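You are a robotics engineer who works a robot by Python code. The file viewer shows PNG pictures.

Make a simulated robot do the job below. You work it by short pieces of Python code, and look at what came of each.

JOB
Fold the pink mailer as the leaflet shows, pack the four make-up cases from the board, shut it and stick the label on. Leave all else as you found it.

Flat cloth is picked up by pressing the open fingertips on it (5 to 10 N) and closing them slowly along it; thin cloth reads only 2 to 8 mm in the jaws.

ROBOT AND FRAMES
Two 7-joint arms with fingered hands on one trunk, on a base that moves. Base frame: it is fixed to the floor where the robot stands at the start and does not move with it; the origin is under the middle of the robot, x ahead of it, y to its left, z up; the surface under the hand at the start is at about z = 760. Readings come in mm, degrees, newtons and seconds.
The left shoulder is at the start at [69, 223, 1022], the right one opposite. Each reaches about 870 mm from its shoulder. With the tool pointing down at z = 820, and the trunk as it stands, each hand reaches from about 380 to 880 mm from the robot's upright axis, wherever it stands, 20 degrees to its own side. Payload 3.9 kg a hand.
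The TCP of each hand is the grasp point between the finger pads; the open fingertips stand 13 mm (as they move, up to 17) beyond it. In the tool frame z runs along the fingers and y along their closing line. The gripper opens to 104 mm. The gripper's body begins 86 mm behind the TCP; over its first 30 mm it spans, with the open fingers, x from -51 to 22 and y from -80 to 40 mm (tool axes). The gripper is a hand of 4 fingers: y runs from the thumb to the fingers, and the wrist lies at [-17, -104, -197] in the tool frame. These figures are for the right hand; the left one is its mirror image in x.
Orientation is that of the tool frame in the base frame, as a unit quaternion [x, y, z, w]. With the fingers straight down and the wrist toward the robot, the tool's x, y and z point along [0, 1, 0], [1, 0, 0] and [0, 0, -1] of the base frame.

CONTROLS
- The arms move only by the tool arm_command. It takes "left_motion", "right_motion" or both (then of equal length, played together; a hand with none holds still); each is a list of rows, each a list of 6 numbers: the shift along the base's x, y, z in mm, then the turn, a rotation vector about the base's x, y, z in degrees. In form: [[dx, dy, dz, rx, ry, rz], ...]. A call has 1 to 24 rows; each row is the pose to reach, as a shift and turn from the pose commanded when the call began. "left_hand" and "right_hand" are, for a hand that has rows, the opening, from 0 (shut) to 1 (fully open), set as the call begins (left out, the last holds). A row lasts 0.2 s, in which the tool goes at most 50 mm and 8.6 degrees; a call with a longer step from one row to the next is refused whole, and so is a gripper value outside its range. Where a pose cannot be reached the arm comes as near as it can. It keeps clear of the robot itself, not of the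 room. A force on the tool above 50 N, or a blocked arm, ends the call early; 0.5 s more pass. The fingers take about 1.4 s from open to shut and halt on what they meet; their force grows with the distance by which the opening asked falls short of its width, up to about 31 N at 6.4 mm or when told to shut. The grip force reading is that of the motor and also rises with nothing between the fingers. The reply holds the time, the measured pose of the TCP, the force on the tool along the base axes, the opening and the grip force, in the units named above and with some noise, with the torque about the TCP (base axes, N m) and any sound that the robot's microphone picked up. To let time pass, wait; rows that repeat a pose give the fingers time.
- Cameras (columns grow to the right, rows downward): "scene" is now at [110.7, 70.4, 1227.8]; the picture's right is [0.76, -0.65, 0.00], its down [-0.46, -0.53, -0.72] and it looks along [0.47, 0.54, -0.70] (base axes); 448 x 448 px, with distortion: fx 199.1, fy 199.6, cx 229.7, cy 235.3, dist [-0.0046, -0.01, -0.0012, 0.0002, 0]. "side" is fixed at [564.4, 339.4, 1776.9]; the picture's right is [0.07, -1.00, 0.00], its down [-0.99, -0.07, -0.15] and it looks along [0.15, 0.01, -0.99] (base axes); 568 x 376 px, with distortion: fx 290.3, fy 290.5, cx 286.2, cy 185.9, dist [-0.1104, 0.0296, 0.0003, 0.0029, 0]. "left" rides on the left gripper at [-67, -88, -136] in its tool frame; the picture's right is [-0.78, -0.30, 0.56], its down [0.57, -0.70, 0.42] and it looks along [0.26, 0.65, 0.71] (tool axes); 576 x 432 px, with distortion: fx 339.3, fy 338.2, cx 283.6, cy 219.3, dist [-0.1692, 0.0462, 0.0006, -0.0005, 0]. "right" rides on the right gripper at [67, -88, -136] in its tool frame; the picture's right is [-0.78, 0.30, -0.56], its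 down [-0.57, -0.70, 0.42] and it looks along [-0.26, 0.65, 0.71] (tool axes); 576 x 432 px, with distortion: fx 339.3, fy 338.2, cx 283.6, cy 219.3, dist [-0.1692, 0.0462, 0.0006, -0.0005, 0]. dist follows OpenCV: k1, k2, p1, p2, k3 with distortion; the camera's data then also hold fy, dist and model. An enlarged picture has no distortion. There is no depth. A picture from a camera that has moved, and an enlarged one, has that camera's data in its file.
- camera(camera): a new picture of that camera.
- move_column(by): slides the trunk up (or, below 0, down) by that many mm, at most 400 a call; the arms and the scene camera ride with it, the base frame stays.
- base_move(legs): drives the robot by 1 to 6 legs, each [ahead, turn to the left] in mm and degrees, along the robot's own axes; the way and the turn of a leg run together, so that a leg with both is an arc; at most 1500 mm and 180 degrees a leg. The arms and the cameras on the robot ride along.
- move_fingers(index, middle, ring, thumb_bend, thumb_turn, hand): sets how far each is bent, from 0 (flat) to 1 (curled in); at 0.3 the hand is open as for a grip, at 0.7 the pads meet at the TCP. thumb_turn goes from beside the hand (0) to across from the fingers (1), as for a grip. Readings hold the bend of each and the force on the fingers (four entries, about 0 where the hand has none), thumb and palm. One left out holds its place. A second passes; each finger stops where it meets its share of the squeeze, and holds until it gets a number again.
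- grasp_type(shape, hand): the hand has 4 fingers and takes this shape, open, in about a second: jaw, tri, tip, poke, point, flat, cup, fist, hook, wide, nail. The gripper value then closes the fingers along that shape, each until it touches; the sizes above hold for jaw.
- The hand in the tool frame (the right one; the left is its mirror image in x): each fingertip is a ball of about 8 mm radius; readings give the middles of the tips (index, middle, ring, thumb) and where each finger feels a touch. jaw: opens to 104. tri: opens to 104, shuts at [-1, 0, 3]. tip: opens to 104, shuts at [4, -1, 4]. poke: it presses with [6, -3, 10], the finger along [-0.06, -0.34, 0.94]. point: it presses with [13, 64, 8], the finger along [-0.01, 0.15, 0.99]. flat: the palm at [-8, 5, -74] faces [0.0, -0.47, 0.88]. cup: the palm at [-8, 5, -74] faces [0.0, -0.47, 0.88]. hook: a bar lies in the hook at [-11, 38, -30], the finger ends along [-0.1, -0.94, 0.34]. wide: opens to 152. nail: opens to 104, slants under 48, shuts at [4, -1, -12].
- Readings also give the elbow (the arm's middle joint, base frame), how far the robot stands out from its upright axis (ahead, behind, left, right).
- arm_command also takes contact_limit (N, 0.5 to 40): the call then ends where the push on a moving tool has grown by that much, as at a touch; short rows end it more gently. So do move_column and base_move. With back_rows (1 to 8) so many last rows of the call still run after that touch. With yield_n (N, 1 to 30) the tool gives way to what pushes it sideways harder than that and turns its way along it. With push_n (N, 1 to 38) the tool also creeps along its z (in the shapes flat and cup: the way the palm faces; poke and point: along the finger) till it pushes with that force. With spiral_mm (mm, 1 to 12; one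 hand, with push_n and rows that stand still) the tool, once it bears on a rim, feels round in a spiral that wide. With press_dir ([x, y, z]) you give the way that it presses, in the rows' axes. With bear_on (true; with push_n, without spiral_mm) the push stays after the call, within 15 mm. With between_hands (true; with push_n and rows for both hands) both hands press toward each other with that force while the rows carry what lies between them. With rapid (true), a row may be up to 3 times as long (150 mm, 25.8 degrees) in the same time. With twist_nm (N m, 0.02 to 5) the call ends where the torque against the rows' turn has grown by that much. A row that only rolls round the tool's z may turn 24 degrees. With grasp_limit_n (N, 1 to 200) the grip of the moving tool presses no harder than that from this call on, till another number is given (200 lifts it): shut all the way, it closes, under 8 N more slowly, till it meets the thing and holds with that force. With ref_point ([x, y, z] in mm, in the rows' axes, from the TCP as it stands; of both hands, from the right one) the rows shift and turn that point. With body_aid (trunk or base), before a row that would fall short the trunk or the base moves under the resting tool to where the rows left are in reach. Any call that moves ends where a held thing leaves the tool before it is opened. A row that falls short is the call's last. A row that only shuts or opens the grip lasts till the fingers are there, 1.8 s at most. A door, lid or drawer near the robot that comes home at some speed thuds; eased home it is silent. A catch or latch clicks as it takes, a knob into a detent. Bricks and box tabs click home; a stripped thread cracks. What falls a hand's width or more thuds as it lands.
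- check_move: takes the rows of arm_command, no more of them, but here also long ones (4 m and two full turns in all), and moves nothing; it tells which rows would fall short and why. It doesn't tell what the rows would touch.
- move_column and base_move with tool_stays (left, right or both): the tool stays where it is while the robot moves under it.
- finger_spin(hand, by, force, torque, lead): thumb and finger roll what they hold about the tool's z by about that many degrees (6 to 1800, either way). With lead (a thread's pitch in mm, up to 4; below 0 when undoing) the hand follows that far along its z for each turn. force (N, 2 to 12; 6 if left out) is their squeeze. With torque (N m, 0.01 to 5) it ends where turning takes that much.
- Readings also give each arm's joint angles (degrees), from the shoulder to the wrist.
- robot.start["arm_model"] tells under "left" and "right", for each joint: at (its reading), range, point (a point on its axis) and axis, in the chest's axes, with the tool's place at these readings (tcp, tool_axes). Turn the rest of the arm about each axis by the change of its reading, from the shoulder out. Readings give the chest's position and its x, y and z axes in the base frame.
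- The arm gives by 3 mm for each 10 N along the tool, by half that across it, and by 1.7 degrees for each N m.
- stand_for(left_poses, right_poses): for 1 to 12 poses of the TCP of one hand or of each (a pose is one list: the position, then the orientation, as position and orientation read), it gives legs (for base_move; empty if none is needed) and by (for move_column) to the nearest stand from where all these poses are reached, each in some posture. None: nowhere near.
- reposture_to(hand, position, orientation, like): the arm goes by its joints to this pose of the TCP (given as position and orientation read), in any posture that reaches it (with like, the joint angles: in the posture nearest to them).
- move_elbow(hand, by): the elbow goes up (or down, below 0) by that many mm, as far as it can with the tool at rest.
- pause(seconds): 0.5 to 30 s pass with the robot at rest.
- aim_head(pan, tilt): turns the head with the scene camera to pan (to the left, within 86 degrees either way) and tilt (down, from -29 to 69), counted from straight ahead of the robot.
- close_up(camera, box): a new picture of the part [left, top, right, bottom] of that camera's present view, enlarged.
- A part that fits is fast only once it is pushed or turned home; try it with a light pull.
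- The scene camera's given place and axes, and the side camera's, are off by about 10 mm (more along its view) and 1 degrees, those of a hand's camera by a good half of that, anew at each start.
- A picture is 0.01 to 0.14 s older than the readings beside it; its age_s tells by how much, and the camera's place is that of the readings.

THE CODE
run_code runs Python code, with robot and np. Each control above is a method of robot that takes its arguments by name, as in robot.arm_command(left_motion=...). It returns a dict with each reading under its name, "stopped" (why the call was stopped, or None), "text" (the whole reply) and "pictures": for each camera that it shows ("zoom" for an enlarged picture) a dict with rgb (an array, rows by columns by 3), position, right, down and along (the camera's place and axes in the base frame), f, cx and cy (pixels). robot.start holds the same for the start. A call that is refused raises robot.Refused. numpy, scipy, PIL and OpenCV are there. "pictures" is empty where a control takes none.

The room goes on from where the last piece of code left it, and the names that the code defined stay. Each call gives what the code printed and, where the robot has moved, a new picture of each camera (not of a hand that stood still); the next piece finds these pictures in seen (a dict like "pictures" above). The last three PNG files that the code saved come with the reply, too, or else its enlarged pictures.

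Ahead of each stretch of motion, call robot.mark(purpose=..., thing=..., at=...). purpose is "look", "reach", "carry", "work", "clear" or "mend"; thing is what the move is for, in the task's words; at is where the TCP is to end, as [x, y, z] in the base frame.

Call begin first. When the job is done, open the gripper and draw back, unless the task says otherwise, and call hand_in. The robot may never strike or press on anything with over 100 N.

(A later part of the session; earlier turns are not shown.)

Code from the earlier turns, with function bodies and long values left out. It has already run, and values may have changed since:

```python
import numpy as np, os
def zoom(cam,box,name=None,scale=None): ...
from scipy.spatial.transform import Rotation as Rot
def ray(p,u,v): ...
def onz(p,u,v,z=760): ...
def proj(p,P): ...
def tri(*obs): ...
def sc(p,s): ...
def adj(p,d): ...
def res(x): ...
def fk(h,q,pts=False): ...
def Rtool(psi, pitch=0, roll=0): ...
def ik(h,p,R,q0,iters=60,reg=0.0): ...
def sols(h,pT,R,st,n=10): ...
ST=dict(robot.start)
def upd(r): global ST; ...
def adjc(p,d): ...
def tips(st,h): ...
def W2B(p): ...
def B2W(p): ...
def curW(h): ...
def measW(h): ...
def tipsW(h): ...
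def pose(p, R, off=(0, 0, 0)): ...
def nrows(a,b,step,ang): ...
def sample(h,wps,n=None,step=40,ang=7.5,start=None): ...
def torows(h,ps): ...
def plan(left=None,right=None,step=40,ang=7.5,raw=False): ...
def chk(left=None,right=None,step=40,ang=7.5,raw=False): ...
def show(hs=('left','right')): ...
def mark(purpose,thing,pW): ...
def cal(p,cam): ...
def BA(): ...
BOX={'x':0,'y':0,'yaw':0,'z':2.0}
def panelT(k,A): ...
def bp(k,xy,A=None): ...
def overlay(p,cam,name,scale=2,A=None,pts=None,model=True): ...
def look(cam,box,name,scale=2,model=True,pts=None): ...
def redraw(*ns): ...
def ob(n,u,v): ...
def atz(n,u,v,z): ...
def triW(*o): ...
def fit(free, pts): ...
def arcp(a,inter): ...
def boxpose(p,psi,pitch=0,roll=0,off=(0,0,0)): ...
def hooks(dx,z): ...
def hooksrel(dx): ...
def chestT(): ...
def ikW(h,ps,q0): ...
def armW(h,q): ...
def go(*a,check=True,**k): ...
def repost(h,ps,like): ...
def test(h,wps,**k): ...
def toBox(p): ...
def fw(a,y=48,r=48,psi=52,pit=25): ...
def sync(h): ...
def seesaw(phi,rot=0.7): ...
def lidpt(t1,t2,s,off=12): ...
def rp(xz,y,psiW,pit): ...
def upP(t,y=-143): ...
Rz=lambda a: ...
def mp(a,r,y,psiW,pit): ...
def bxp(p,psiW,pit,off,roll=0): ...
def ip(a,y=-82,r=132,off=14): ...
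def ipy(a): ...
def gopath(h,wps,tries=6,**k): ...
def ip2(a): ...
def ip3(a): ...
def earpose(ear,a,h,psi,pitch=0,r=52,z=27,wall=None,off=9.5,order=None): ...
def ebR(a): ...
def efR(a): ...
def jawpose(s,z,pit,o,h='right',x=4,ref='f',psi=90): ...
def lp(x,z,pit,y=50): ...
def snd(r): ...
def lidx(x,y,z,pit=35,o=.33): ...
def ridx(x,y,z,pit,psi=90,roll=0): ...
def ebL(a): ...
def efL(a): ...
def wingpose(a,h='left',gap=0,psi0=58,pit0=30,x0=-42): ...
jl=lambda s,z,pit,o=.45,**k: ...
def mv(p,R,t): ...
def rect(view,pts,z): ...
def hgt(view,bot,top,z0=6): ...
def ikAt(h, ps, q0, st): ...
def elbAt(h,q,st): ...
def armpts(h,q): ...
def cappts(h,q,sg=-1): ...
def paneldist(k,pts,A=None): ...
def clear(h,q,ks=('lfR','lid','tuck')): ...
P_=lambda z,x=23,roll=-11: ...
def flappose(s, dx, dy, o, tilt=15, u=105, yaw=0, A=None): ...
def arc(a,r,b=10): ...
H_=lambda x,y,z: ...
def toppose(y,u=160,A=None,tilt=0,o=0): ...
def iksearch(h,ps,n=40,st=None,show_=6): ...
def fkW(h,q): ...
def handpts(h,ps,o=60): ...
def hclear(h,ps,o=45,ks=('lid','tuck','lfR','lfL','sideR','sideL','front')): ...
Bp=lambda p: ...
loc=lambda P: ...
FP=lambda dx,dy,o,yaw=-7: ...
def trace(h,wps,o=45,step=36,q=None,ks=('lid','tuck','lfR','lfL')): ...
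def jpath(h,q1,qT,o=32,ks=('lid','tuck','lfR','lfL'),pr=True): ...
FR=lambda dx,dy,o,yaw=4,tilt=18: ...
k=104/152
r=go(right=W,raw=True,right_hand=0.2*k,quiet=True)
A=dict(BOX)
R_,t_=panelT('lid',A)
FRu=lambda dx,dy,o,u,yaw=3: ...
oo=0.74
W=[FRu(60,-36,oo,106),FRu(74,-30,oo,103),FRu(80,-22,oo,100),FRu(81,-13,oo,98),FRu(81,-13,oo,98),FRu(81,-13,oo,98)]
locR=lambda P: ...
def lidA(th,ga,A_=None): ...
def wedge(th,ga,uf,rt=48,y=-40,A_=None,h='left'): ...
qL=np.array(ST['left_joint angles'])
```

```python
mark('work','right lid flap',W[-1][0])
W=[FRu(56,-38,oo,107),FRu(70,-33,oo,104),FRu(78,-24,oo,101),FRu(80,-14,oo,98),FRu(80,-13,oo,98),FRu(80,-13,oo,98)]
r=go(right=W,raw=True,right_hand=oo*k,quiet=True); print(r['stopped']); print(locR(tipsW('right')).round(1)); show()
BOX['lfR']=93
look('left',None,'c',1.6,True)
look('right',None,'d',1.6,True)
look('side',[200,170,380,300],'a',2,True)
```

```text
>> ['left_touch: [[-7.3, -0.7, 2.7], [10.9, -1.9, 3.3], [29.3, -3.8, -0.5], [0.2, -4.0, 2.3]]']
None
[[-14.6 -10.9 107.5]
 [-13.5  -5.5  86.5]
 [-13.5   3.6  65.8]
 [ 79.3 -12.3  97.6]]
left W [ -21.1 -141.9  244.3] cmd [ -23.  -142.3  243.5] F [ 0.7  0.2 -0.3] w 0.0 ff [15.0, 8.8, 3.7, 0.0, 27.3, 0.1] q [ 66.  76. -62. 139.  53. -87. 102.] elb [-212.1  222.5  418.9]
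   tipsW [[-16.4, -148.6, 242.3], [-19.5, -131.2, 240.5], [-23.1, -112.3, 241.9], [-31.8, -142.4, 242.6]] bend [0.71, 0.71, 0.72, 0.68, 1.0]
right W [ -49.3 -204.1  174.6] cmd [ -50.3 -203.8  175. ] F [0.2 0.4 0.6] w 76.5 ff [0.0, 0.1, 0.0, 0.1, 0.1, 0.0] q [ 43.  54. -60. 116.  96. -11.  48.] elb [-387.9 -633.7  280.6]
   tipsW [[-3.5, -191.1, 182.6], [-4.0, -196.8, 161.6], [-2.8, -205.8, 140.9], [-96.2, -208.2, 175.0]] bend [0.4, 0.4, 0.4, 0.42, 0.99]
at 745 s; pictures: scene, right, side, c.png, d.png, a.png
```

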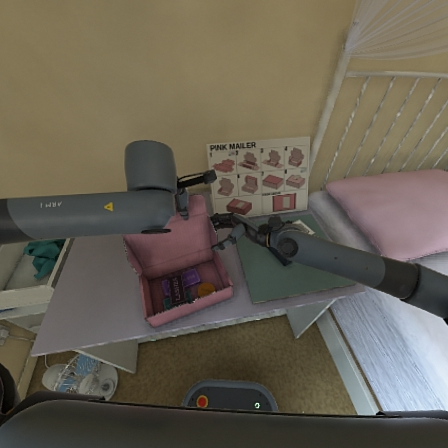

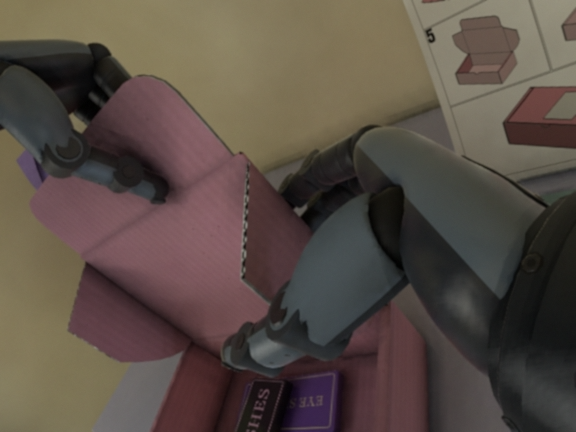

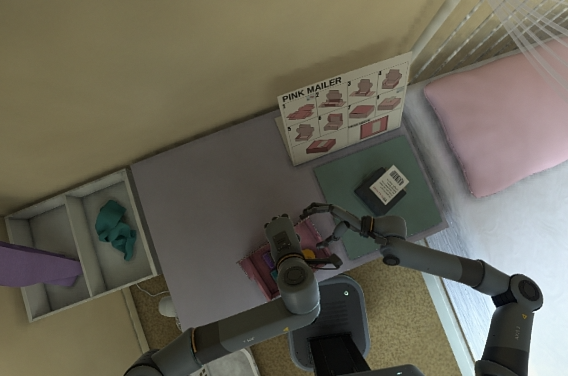

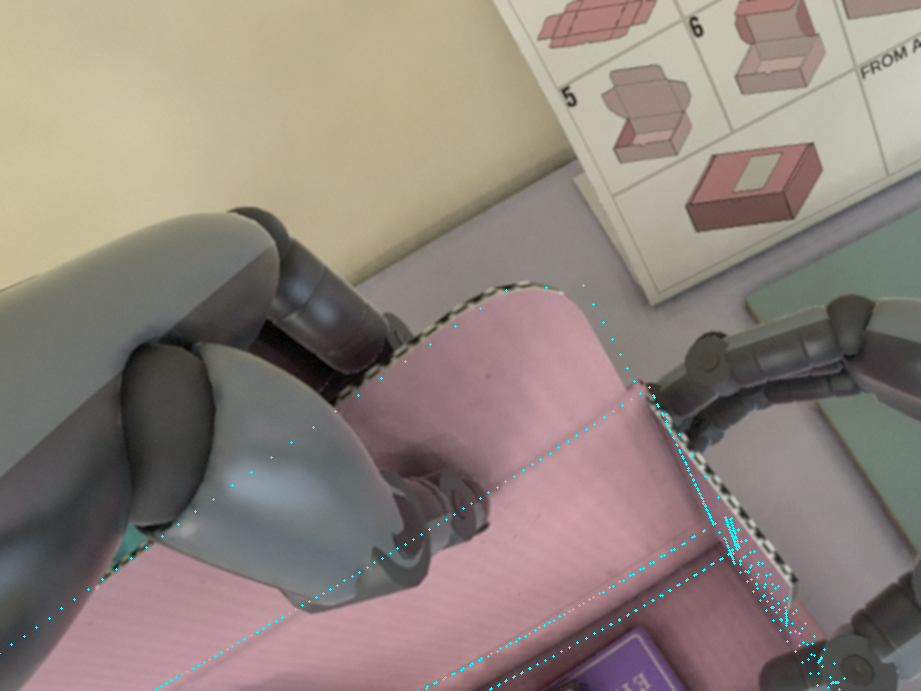

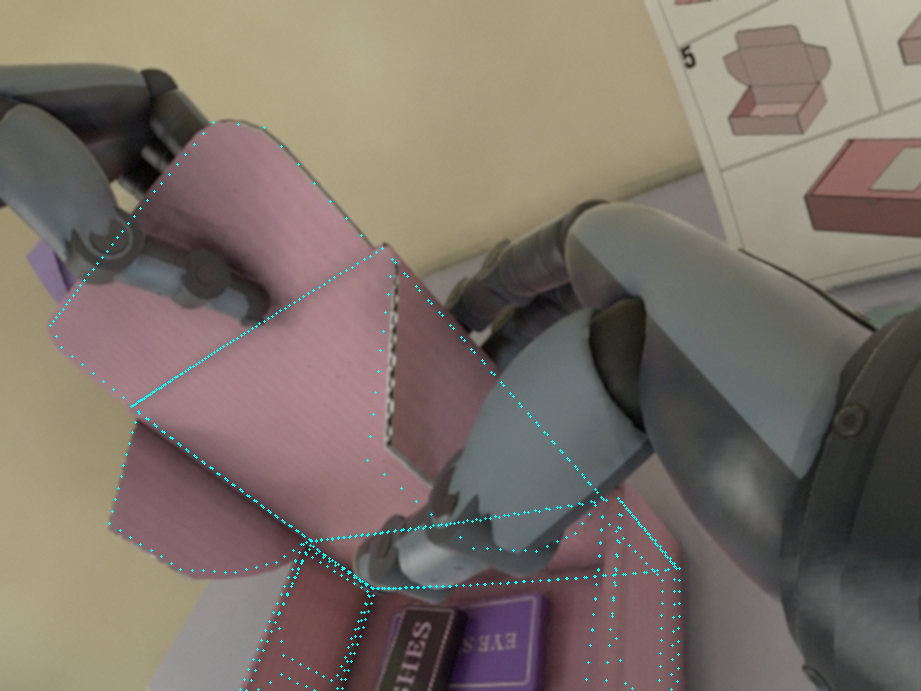

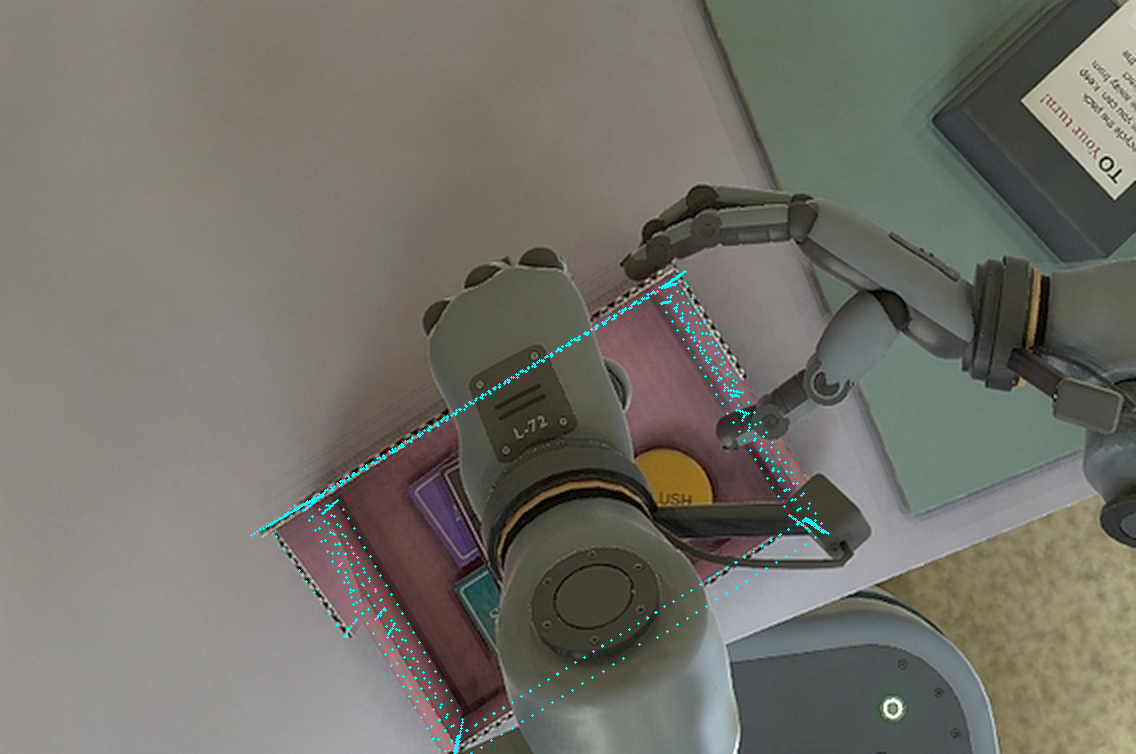

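```python
look('scene',[110,190,250,335],'b',2.3,False)
fit(['x','y','yaw','lid','lfR','lfL'],[('a',351,635,'lfL',(278,176)),('a',275,532,'lfL',(303,113)),('a',745,378,'lfR',(278,-176)),('c',795,582,'lfR',(278,-176)),('d',388,443,'lfR',(278,-176)),('c',641,381,'lid',(308,-113)),('d',386,243,'lid',(308,-113)),('d',110,524,'lfL',(278,176)),('d',137,421,'lfL',(303,113)),('c',724,545,'base',(80.5,-114)),('d',372,588,'base',(80.5,114))])
```

```text
{'x': -119.2, 'y': -112.3, 'yaw': 13.1, 'lid': 1.4, 'lfR': 88.7, 'lfL': 92.5} res mm [1.1 2.1 0.1 0.  0.7 0.5 0.5 2.1 3.7 1.3 4.3]
at 745 s; pictures: b.png
```

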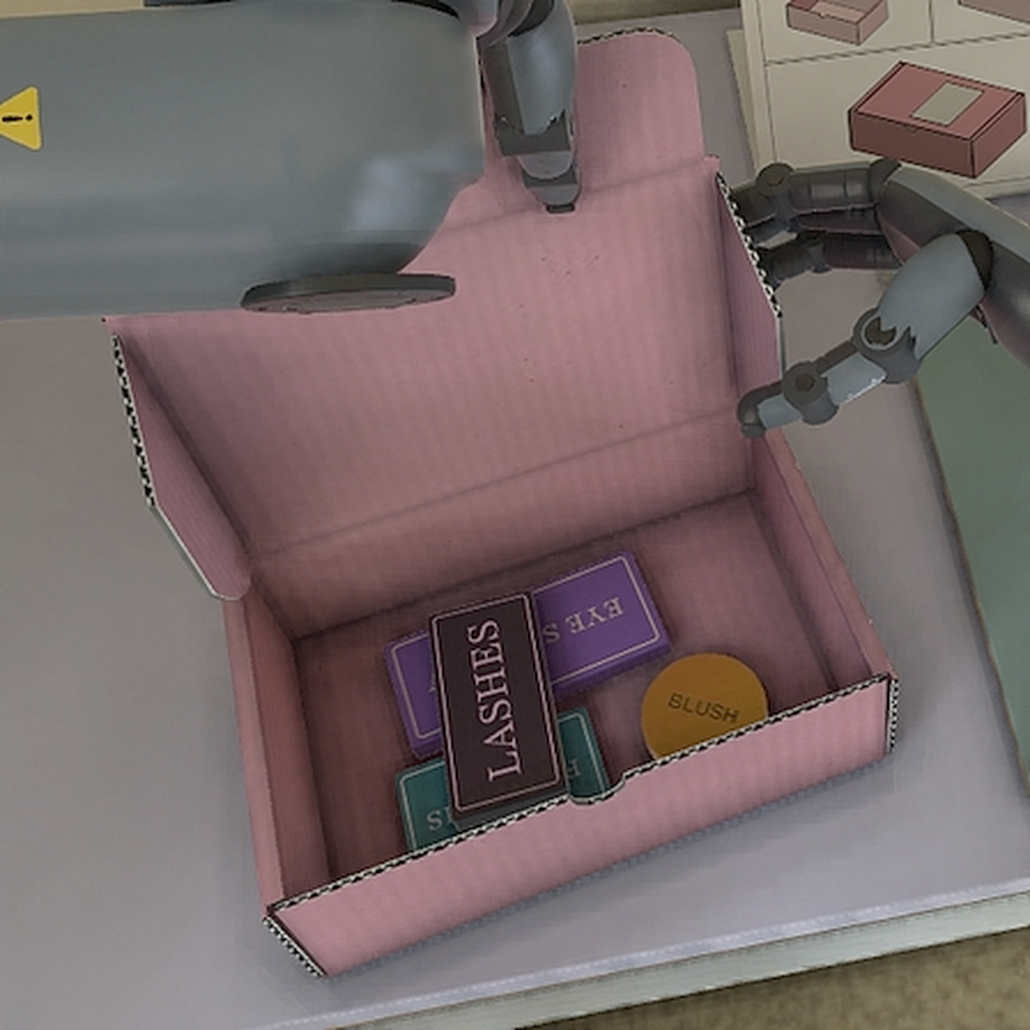

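```python
A=dict(BOX); R_,t_=panelT('lid',A)
FRu=lambda dx,dy,o,u,yaw=1: flappose(-1,dx,dy,o,15,u=u,yaw=yaw,A=A)
mark('work','right lid flap',FRu(24,-38,.22,98)[0])
r=go(right=[FRu(80,4,oo,98),FRu(72,20,oo,98)],raw=True,quiet=True)
r=go(right=[FRu(48,20,.4,98),FRu(47,16,.4,98),FRu(47,5,.4,98),FRu(46,-7,.4,98),FRu(45,-18,.4,98)],raw=True,right_hand=0.4*k,quiet=True); print(r['stopped']); print(locR(tipsW('right')).round(1),r['right_finger forces'])
r=go(right=[FRu(34,-26,.22,98),FRu(29,-33,.22,98),FRu(26,-38,.22,98)],raw=True,right_hand=0.22*k,quiet=True); print(r['stopped']); print(locR(tipsW('right')).round(1),r['right_finger forces'],r['right_gripper_width'])
if r['right_finger forces'][4]>0.7:
    pl,Rl=curW('left'); pr,Rr=curW('right')
    c0=np.array([A['x'],A['y'],0]); c1=c0+[78,6,0]; dy=-5.
    ts=[.05,.17,.35,.55,.75,.9,.98,1]
    mark('carry','pink mailer, farther back for shutting',mv(pl,Rl,1)[0])
    r=go(left=[mv(pl,Rl,t) for t in ts],right=[mv(pr,Rr,t) for t in ts],raw=True,quiet=True); print(r['stopped']); show()
    BOX.update(x=c1[0],y=c1[1],yaw=BOX['yaw']+dy,lfR=160)
look('left',None,'c',1.6,True)
look('right',None,'d',1.6,True)
look('side',[200,160,380,290],'a',2,True)
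```

```text
>> ['left_touch: [[-8.1, -0.2, 2.7], [11.0, -1.4, 2.4], [29.0, -4.3, -0.8], [0.4, -3.4, 1.8]]']
>> ['left_touch: [[-8.6, -0.2, 2.9], [10.7, -3.1, 1.7], [28.7, -3.9, -1.0], [0.1, -4.4, 2.6]]', 'right_touch: [-, -, -, [1.8, -24.0, 10.1]]']
None
[[-13.9 -21.  106.9]
 [-13.2 -16.4  87.5]
 [-14.6  -7.4  67.7]
 [ 42.5 -18.7  98.7]] [0.0, 0.0, 0.0, 0.0, 0.5, 0.0]
>> ['left_touch: [[-7.9, -0.2, 3.6], [10.9, -1.8, 2.6], [29.8, -5.0, -1.2], [-0.3, -4.0, 1.8]]', 'right_touch: [-, -, -, [1.5, -14.3, 5.3]]']
None
[[-12.6 -41.6 104.7]
 [-17.1 -37.5  86.2]
 [-13.7 -28.   68.5]
 [ 25.8 -38.3  98.3]] [0.0, 0.0, 0.0, 0.0, 1.3, 0.1] 29.8
>> ['left_touch: [[-8.4, 1.1, 2.2], [10.2, -2.4, 3.6], [28.2, -5.7, -1.9], [0.2, -3.7, 1.5]]', 'right_touch: [-, -, -, [0.8, -14.7, 6.7]]']
STOPPED stopped in row 8 (right hand): the held thing left the tool; the commanded pose is now the measured one
stopped in row 8 (right hand): the held thing left the tool; the commanded pose is now the measured one
left W [  52.2 -144.1  242.3] cmd [  52.2 -144.1  242.3] F [-0.4  1.1  1.1] w 0.0 ff [15.3, 10.6, 1.8, 0.1, 27.5, 0.0] q [ 67.  72. -62. 124.  54. -79.  88.] elb [-197.8  209.1  409.7]
   tipsW [[57.7, -151.5, 240.1], [53.3, -133.8, 237.9], [50.7, -114.6, 240.0], [43.2, -145.9, 240.3]] bend [0.71, 0.71, 0.72, 0.68, 1.0]
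right W [  47.4 -173.1  173.1] cmd [  47.4 -173.1  173.1] F [-0.6 -0.3 -0.4] w 23.0 ff [0.1, 0.1, 0.0, 0.0, 1.0, 0.0] q [ 49.  36. -55.  92. 105. -20.  35.] elb [-327.2 -565.7  254.1]
   tipsW [[65.2, -165.6, 181.5], [66.1, -169.9, 162.1], [67.9, -179.5, 143.9], [25.1, -172.9, 173.0]] bend [0.61, 0.61, 0.61, 0.61, 1.0]
at 751 s; pictures: scene, right, left, side, c.png, d.png, a.png
```

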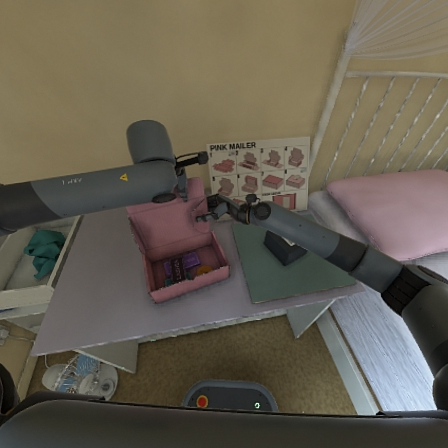

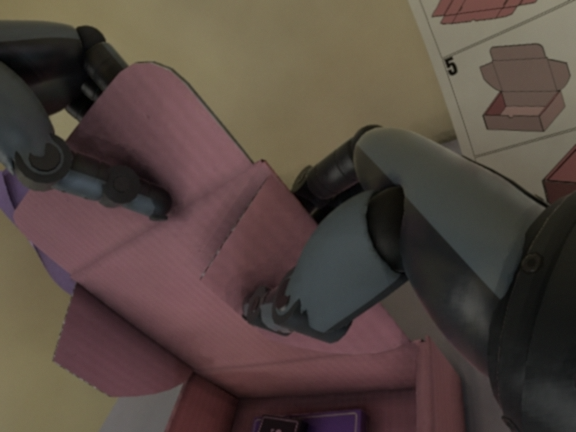

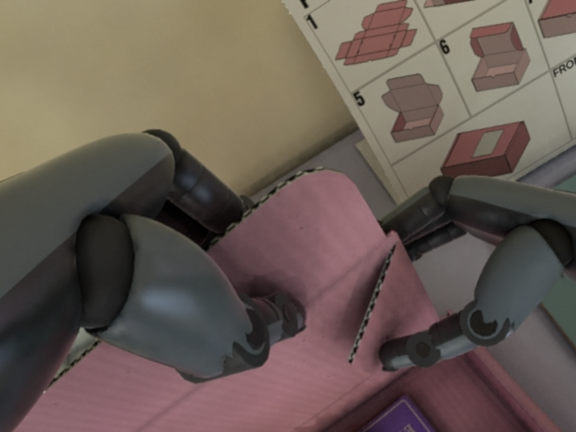

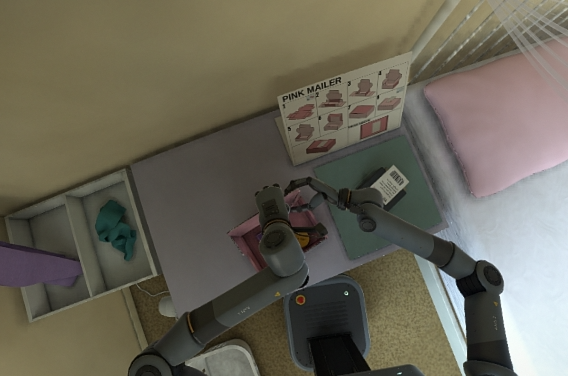

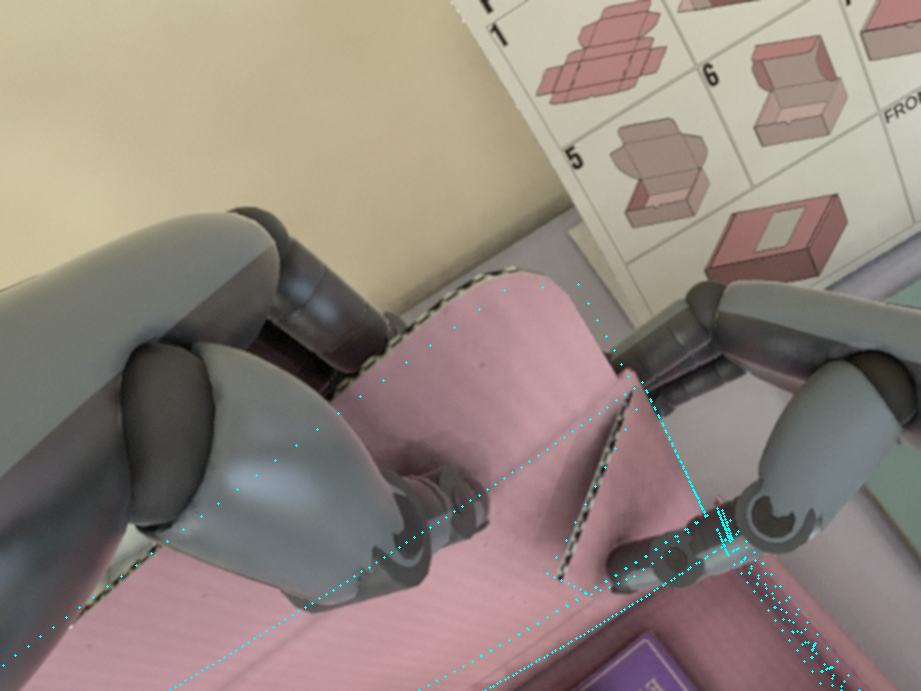

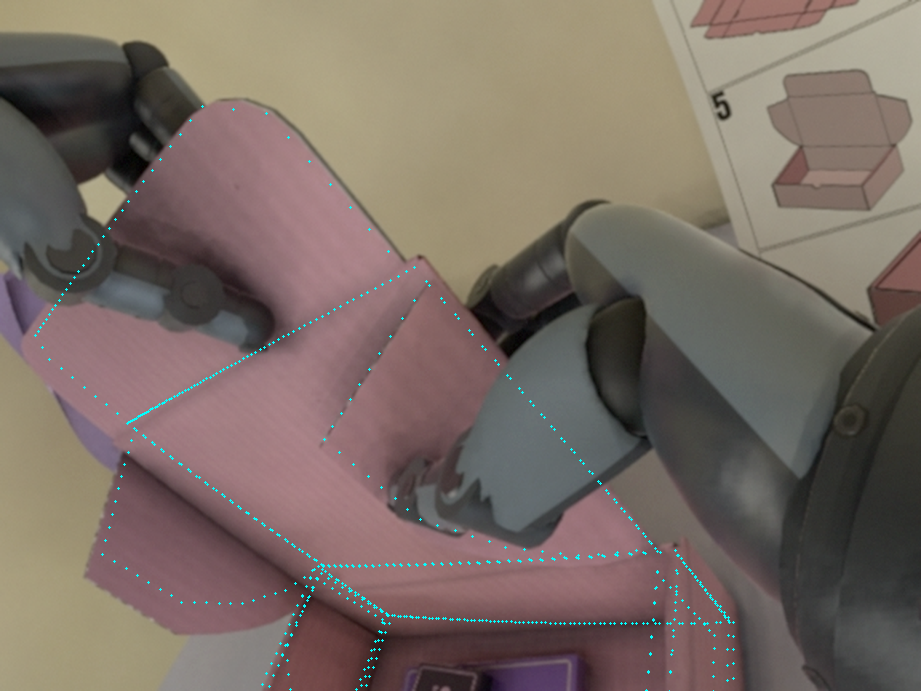

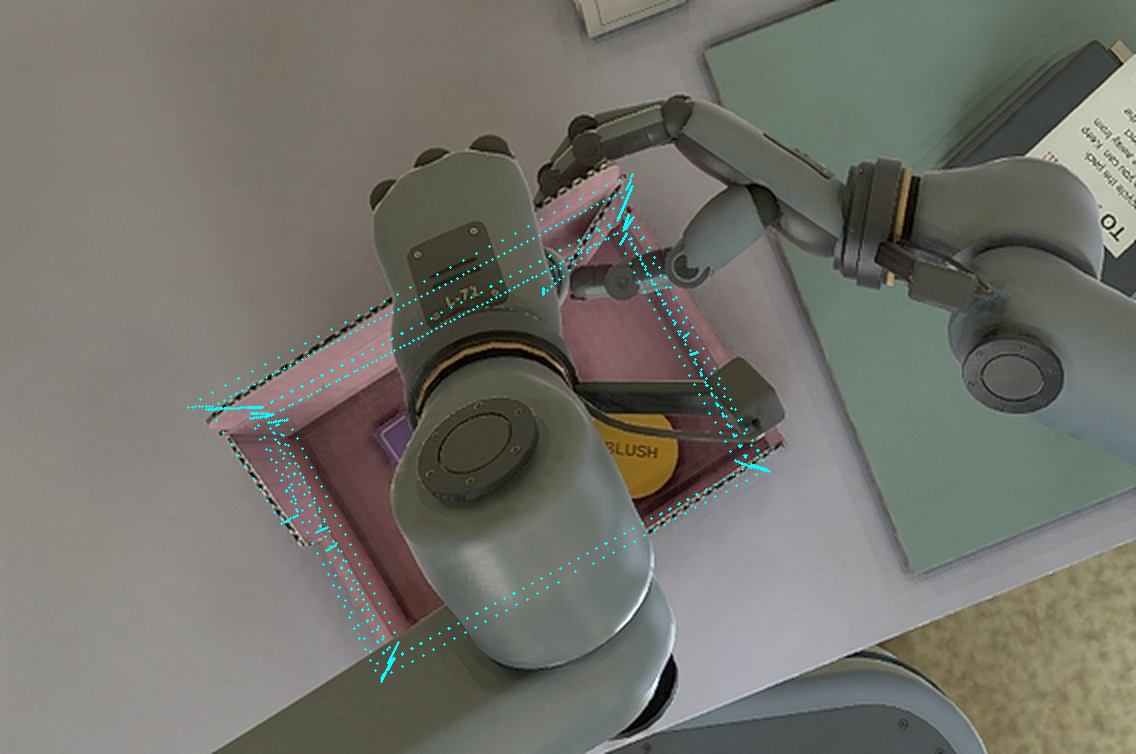

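```python
fit(['x','y','yaw','lid','lfR','lfL'],[('a',303,546,'lfL',(278,176)),('a',224,433,'lfL',(303,113)),('c',562,582,'lfR',(278,-176)),('d',323,445,'lfR',(278,-176)),('c',632,371,'lid',(308,-113)),('d',421,255,'lid',(308,-113)),('d',85,574,'lfL',(278,176)),('d',121,455,'lfL',(303,113)),('a',784,444,'front',(-152,-122)),('d',387,637,'base',(80.5,114))])
A=dict(BOX); R_,t_=panelT('lid',A); print(locR(tipsW('right')).round(1),locR(tipsW('left')).round(1))
def tuckpose(dx,du,o,y=-72,pitch=0,tilt=4,A_=None):
    R,t=panelT('lid',A if A_ is None else A_); f=R[:,2]; up=R[:,0]
    R0_=toppose(0,160,A if A_ is None else A_,tilt)[1]
    Q=Rot.from_rotvec(-R[:,1]*np.radians(pitch)).as_matrix()
    return pose(R@np.array([308+du,y,dx])+t,Q@R0_,(0,-9-51*o,3))
pl,Rl=curW('left'); pr,Rr=curW('right')
Lw=[(pl,Rl),(pl,Rl),(pl,Rl),tuckpose(30,42,.45,-56),tuckpose(28,72,.45,-62),tuckpose(14,92,.45,-66),tuckpose(-14,92,.45,-70),tuckpose(-27,76,.45),tuckpose(-26,56,.45),tuckpose(-22,51,.45)]
print(test('left',Lw+[tuckpose(50,-8,.45)]))
mark('reach','tuck flap',Lw[-1][0])
r=go(left=Lw,right=[(pr+R_[:,2]*-1.5,Rr)]*len(Lw),raw=True,left_hand=0.45,right_hand=0.12*k,quiet=True); print(r['stopped']); show()
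print(locR(tipsW('right')).round(1),locR(tipsW('left')).round(1))
look('right',None,'d',1.6,True)
look('side',[200,160,380,290],'a',2,True)
```

```text
{'x': -45.2, 'y': -114.7, 'yaw': 13.3, 'lid': 0.9, 'lfR': 155.2, 'lfL': 90.8} res mm [0.3 1.4 1.4 1.1 0.9 0.2 2.5 3.5 1.3 0.5]
[[-10.7 -38.  106.3]
 [-10.9 -33.7  86.8]
 [-10.8 -23.9  68.6]
 [ 29.9 -40.2  97. ]] [[ -5.5 -53.5 164.8]
 [ -5.3 -71.7 162.6]
 [ -7.2 -91.  164.7]
 [  7.3 -62.3 164.7]]
every row is in reach
Traceback (most recent call last):
  File "code44", line 12, in go
    return _go3(*a,**k)
  File "code38", line 4, in go
    r=_go2(*a,quiet=True,**k)
  File "code24", line 7, in go
    with contextlib.redirect_stdout(f): r=_go(*a,quiet=True,**k)
                                          ~~~^^^^^^^^^^^^^^^^^^^
  File "code14", line 45, in go
    r=upd(robot.arm_command(**a,**kw))
          ~~~~~~~~~~~~~~~~~^^^^^^^^^^
Refused: row 4 steps farther than a row can; nothing moved
at 751 s; pictures: scene, side
```

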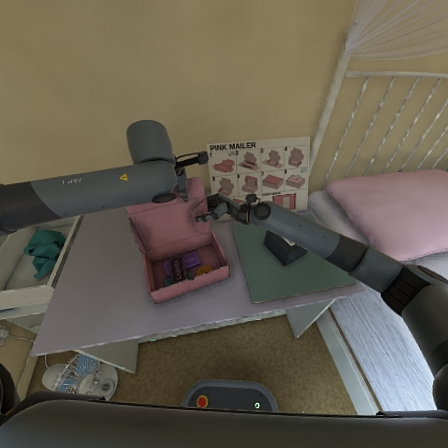

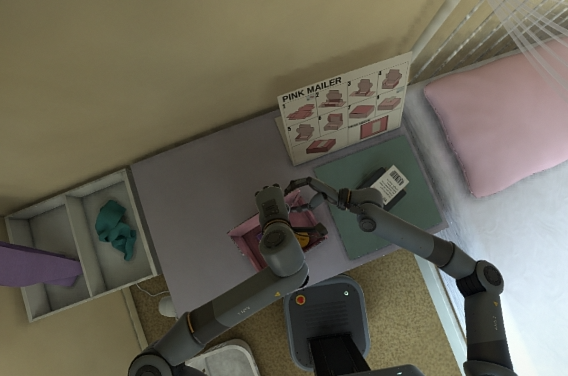

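```python
from scipy.spatial.transform import Slerp
def mix(a,b,t): return (a[0]+(b[0]-a[0])*t, Slerp([0,1],Rot.from_matrix([a[1],b[1]]))(t).as_matrix())
Lw2=Lw[:3]+[mix(Lw[2],Lw[3],.5)]+Lw[3:]
r=go(left=Lw2,right=[(pr+R_[:,2]*-3,Rr)]*len(Lw2),raw=True,left_hand=0.45,right_hand=0.12*k,quiet=True); print(r['stopped']); show()
print(locR(tipsW('right')).round(1),locR(tipsW('left')).round(1))
look('right',None,'d',1.6,True)
look('side',[200,160,380,290],'a',2,True)
```

```text
>> ['right_touch: [-, -, [-30.9, 5.2, -0.2], [-0.8, -8.1, 4.7]]']
None
left W [ 108.8 -153.1  283.5] cmd [ 108.5 -152.1  282.4] F [-0.4 -0.   0.3] w 47.3 ff [0.0, 0.1, 0.1, 0.0, 0.0, 0.0] q [ 75.  61. -63. 108.  57. -88.  88.] elb [-167.6  157.7  418.7]
   tipsW [[141.0, -156.0, 280.0], [136.4, -135.9, 278.0], [131.9, -115.5, 280.0], [77.6, -160.6, 282.6]] bend [0.53, 0.52, 0.52, 0.5, 1.0]
right W [  50.7 -172.2  174.5] cmd [  50.4 -172.4  173. ] F [ 0.4 -0.4  0.1] w 11.8 ff [0.1, 0.0, 0.7, 0.0, 1.3, 0.0] q [ 49.  35. -54.  91. 106. -21.  34.] elb [-325.1 -569.2  254.3]
   tipsW [[61.8, -165.5, 181.4], [61.8, -170.0, 162.7], [63.6, -177.4, 145.2], [35.0, -170.9, 174.5]] bend [0.68, 0.67, 0.67, 0.65, 1.0]
[[ -7.3 -39.  106.1]
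 [ -6.7 -34.6  87.4]
 [ -7.1 -26.9  69.9]
 [ 19.8 -39.9  98.7]] [[-84.7 -30.  206.2]
 [-84.9 -50.6 204.2]
 [-85.2 -71.5 206.2]
 [-21.9 -40.  207.6]]
at 754 s; pictures: scene, right, left, side, d.png, a.png
```

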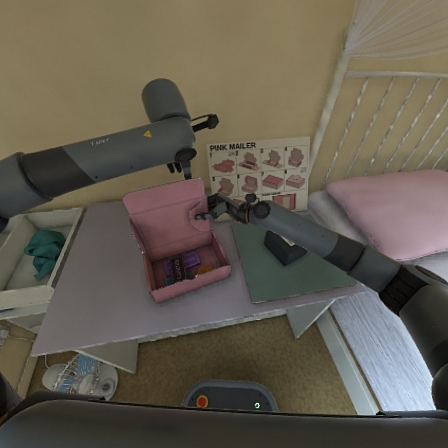

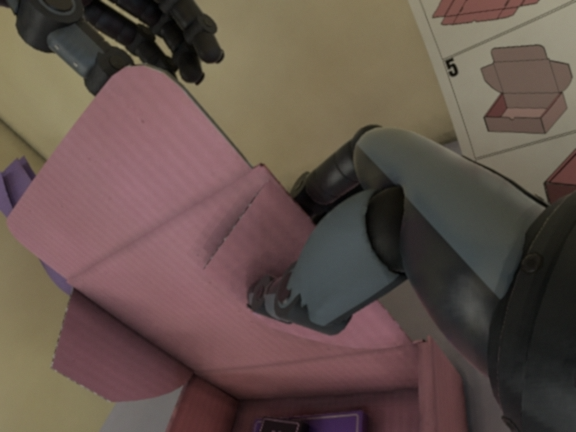

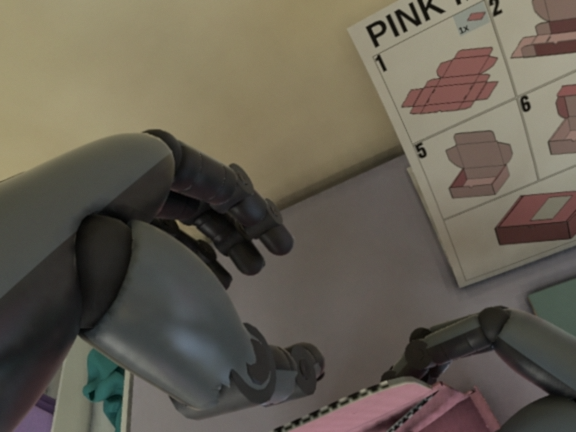

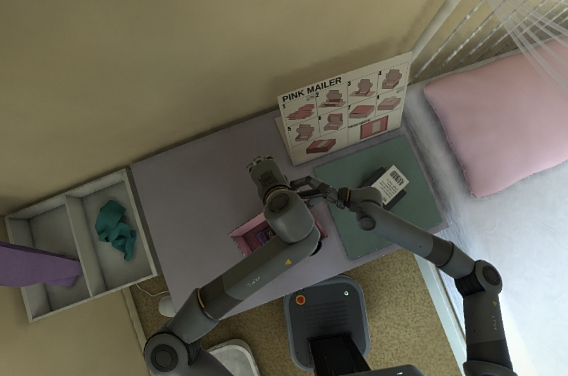

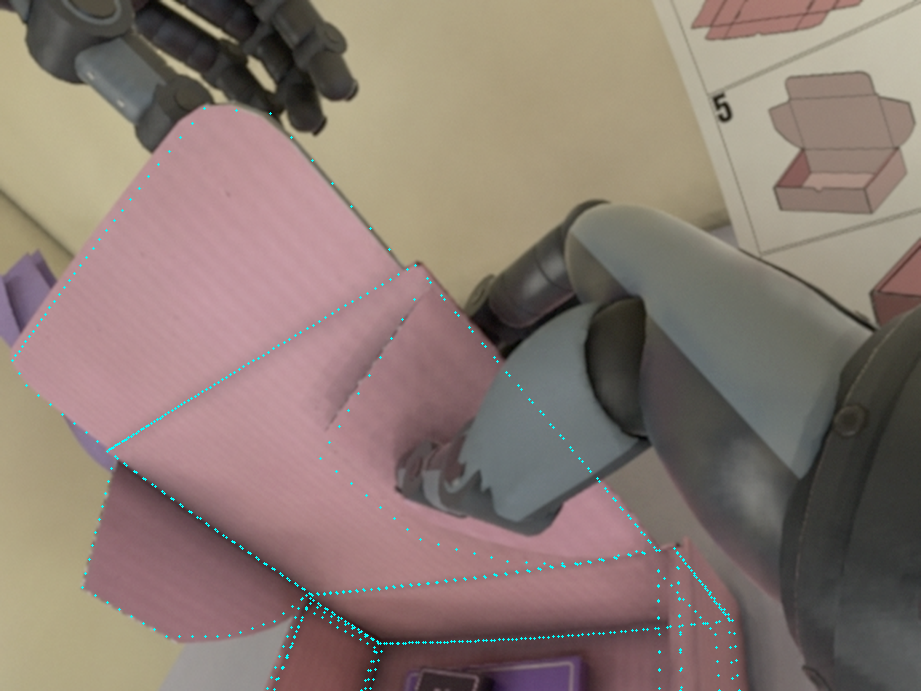

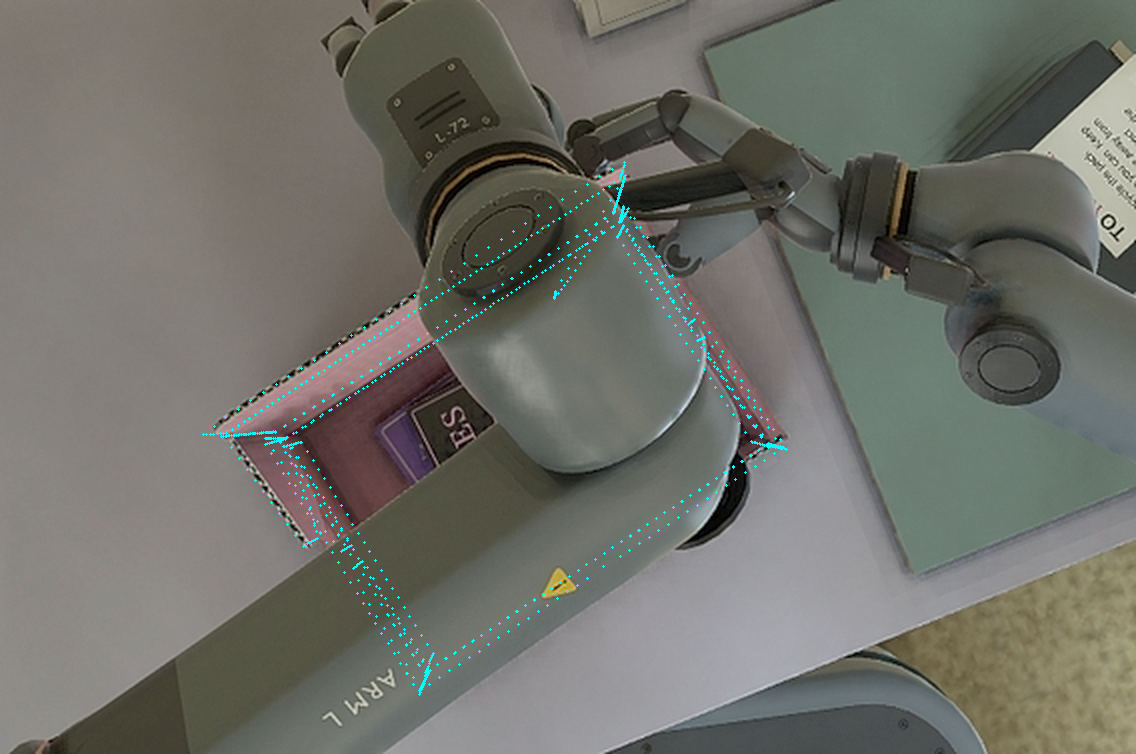

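```python
W=[tuckpose(*(np.array(arc(a,r_))+[d,0]),.45) for a,r_,d in [(0,53,0),(12,53,2),(24,53,5),(36,52,8),(48,51,10),(60,50,10),(72,49,10),(72,49,10)]]
mark('work','tuck flap',W[-1][0])
r=go(left=W,raw=True,quiet=True); print(r['stopped']); show()
print(locR(tipsW('right')).round(1),locR(tipsW('left')).round(1))
BOX['tuck']=70
look('right',None,'d',1.6,True)
look('left',None,'c',1.6,True)
look('scene',[100,160,260,320],'b',2,True)
```

```text
>> ['left_touch: [-, -, -, [0.2, -44.3, -5.8]]', 'right_touch: [-, -, -, [0.9, -9.7, 5.1]]']
STOPPED stopped in row 5 (right hand): the held thing left the tool; the commanded pose is now the measured one
stopped in row 5 (right hand): the held thing left the tool; the commanded pose is now the measured one
left W [  72.2 -160.1  286. ] cmd [  72.2 -160.1  286. ] F [ 1.5 -0.2  0.7] w 46.3 ff [0.0, 0.0, 0.1, 0.0, 1.4, 0.0] q [ 74.  63. -61. 116.  58. -92.  93.] elb [-169.8  164.9  418.5]
   tipsW [[104.5, -162.9, 282.5], [99.9, -142.8, 280.5], [95.3, -122.4, 282.5], [40.5, -166.4, 282.3]] bend [0.53, 0.52, 0.52, 0.54, 1.0]
right W [  50.8 -171.4  171.9] cmd [  50.4 -172.4  173. ] F [-2.1  0.2 -0.2] w 12.2 ff [0.0, 0.0, 0.2, 0.0, 1.7, 0.0] q [ 49.  35. -55.  91. 105. -21.  34.] elb [-325.1 -569.2  254.3]
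   tipsW [[64.2, -164.2, 178.2], [64.9, -168.2, 160.0], [65.2, -177.2, 141.0], [34.1, -171.0, 171.3]] bend [0.65, 0.65, 0.65, 0.65, 1.0]
[[-10.  -39.7 102.9]
 [-10.2 -35.6  84.8]
 [ -8.8 -26.8  65.7]
 [ 20.6 -40.   95.5]] [[-47.5 -31.6 208. ]
 [-47.7 -52.2 206. ]
 [-47.9 -73.1 208. ]
 [ 15.5 -43.  206.6]]
at 756 s; pictures: scene, left, side, d.png, c.png, b.png
```

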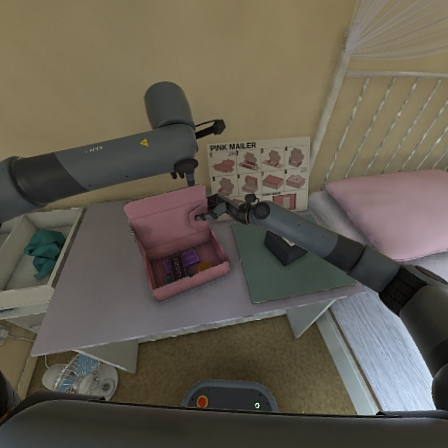

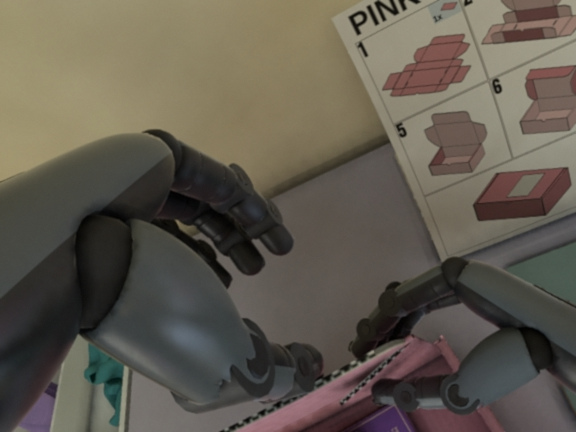

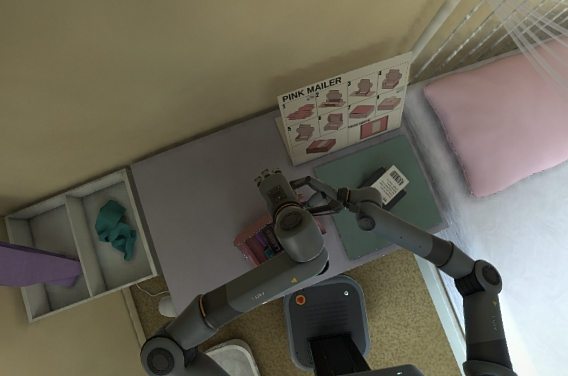

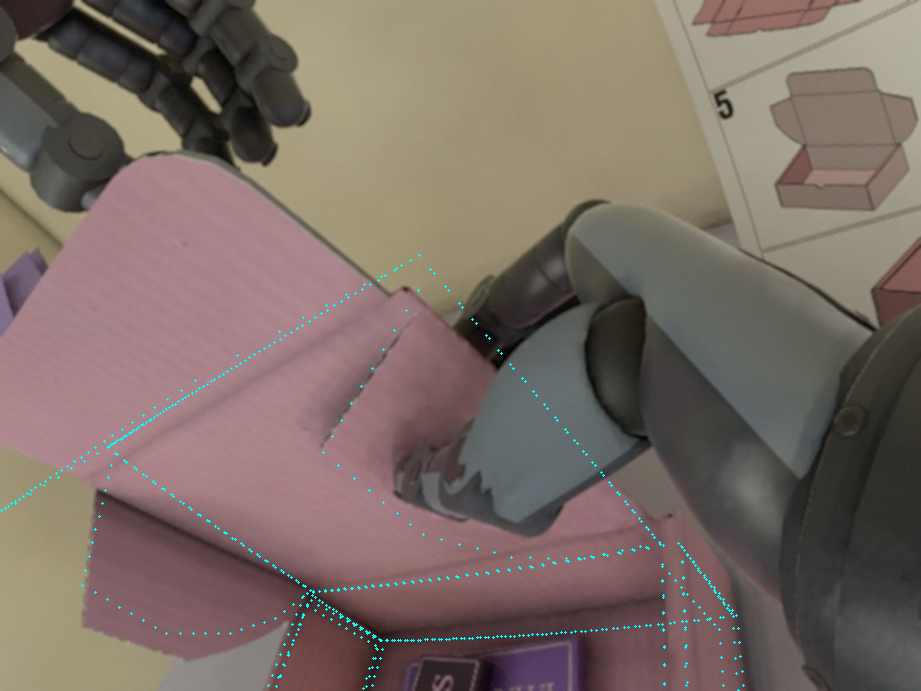

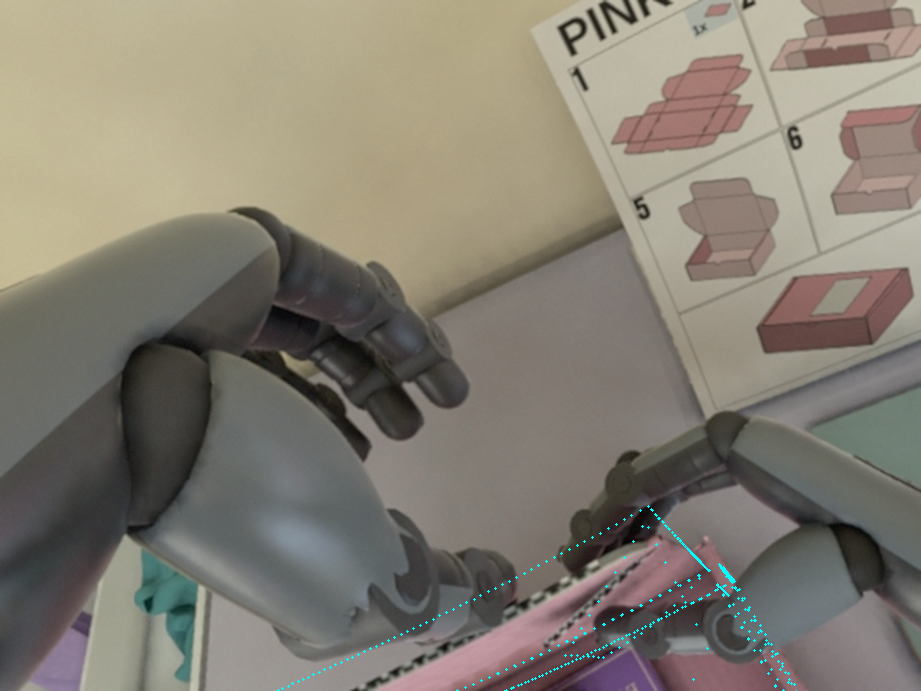

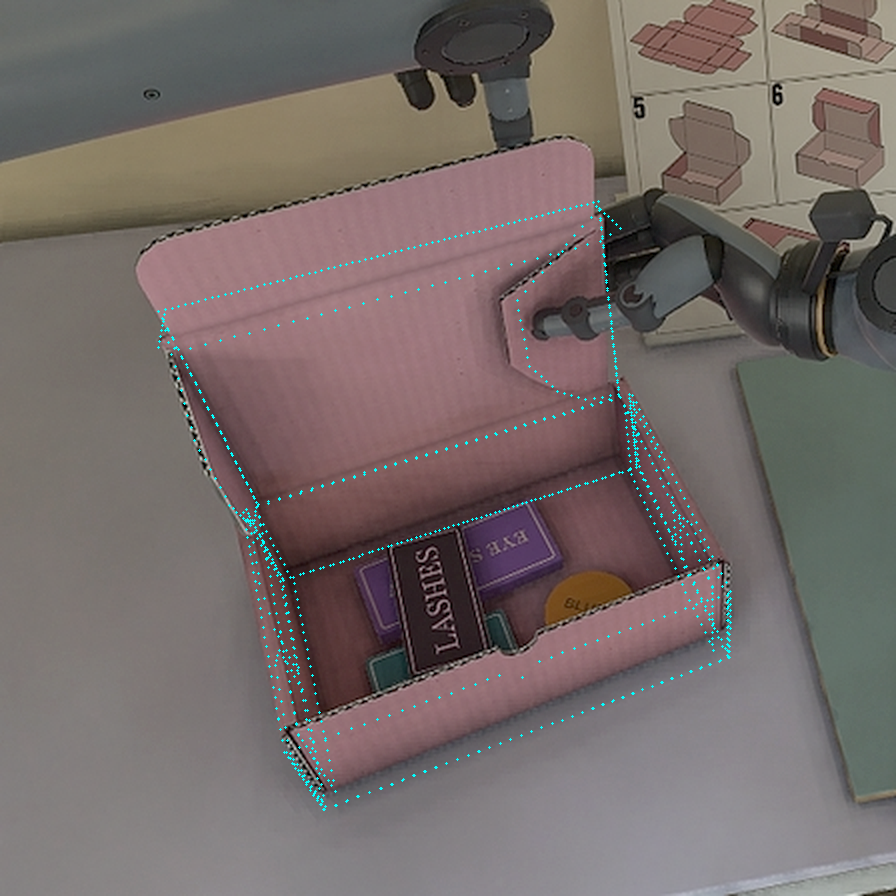

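```python
BOX['tuck']=12
fit(['x','y','yaw','lid','tuck'],[('b',284,733,'front',(-152,122)),('b',725,561,'front',(-152,-122)),('b',160,340,'lid',(308,113)),('b',601,212,'lid',(308,-113)),('d',407,287,'lid',(308,-113)),('d',83,624,'lfL',(278,176)),('b',160,236,'tuck',(372,93)),('b',562,137,'tuck',(372,-93)),('d',146,154,'tuck',(372,-93))])
def locL(P,A_=None):
    R,t=panelT('lid',BOX if A_ is None else A_); return ((np.array(P)-t)@R)[...,[2,0,1]]-[0,308,0]
print('left tips (dx,du,y)',locL(tipsW('left')).round(1)); print('right',locL(tipsW('right')).round(1))
```

```text
{'x': -32.2, 'y': -112.4, 'yaw': 15.6, 'lid': 11.2, 'tuck': 1.1} res mm [2.6 1.9 0.3 1.6 0.7 3.4 2.2 0.9 0.7]
left tips (dx,du,y) [[-67.6  44.8 -85.4]
 [-68.3  42.7 -64.8]
 [-69.7  44.4 -44. ]
 [ -5.9  54.6 -71.5]]
right [[-12.3 -51.9 -75.8]
 [ -9.1 -69.8 -79.9]
 [ -3.9 -88.2 -88.6]
 [ 19.2 -53.8 -74.2]]
at 756 s; pictures: none, as the robot has not moved
```

```python
A=dict(BOX); A['x']+=4; A['lid']+=3
TP=lambda dx,du,o=.45,pitch=-12: tuckpose(dx,du,o,-72,pitch,4,A)
print([np.degrees(Rot.from_matrix(TP(0,50,pitch=p_)[1]@curW('left')[1].T).magnitude()).round(1) for p_ in (-12,12)])
pt=-12 if Rot.from_matrix(TP(0,50,pitch=-12)[1]@curW('left')[1].T).magnitude()<Rot.from_matrix(TP(0,50,pitch=12)[1]@curW('left')[1].T).magnitude() else 12
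W=[TP(*arc(a,r_,11),pitch=pt) for a,r_ in [(14,53),(24,52),(34,52),(44,51),(54,50),(64,49)]]
r=gopath('left',W,raw=True); print(r['stopped']); show(['right'])
BOX.update(A); BOX['tuck']=60
look('right',None,'d',1.6,True)
look('scene',[100,160,260,320],'b',2,True)
```

```text
[np.float64(2.5), np.float64(25.3)]
>> ['left_touch: [-, -, -, [-4.4, -34.6, 11.6]]', 'right_touch: [-, -, [-34.7, 13.6, 0.7], [-1.3, -15.1, 3.9]]']
left W [  26.8 -170.9  255.4] cmd [  27.2 -171.5  251.5] F [3.9 0.6 7. ] w 47.2 ff [0.1, 0.0, 0.0, 0.1, 7.7, 0.0] q [ 71.  62. -63. 124.  53. -96. 103.] elb [-171.1  168.1  403.3]
   tipsW [[59.3, -172.6, 252.5], [54.0, -152.7, 250.4], [48.7, -132.4, 252.3], [-3.2, -180.3, 253.2]] bend [0.53, 0.52, 0.52, 0.52, 1.0]
None
right W [  49.4 -172.4  169.7] cmd [  50.4 -172.4  173. ] F [-4.3 -1.7 -6.8] w 12.2 ff [0.1, 0.1, 6.1, 0.0, 13.5, 0.1] q [ 48.  35. -54.  91. 106. -21.  33.] elb [-329.4 -566.5  250. ]
   tipsW [[62.7, -165.2, 176.1], [63.6, -169.3, 157.9], [67.9, -177.0, 139.0], [29.2, -173.4, 164.9]] bend [0.65, 0.65, 0.62, 0.66, 1.0]
at 757 s; pictures: scene, right, left, side, d.png, b.png
```

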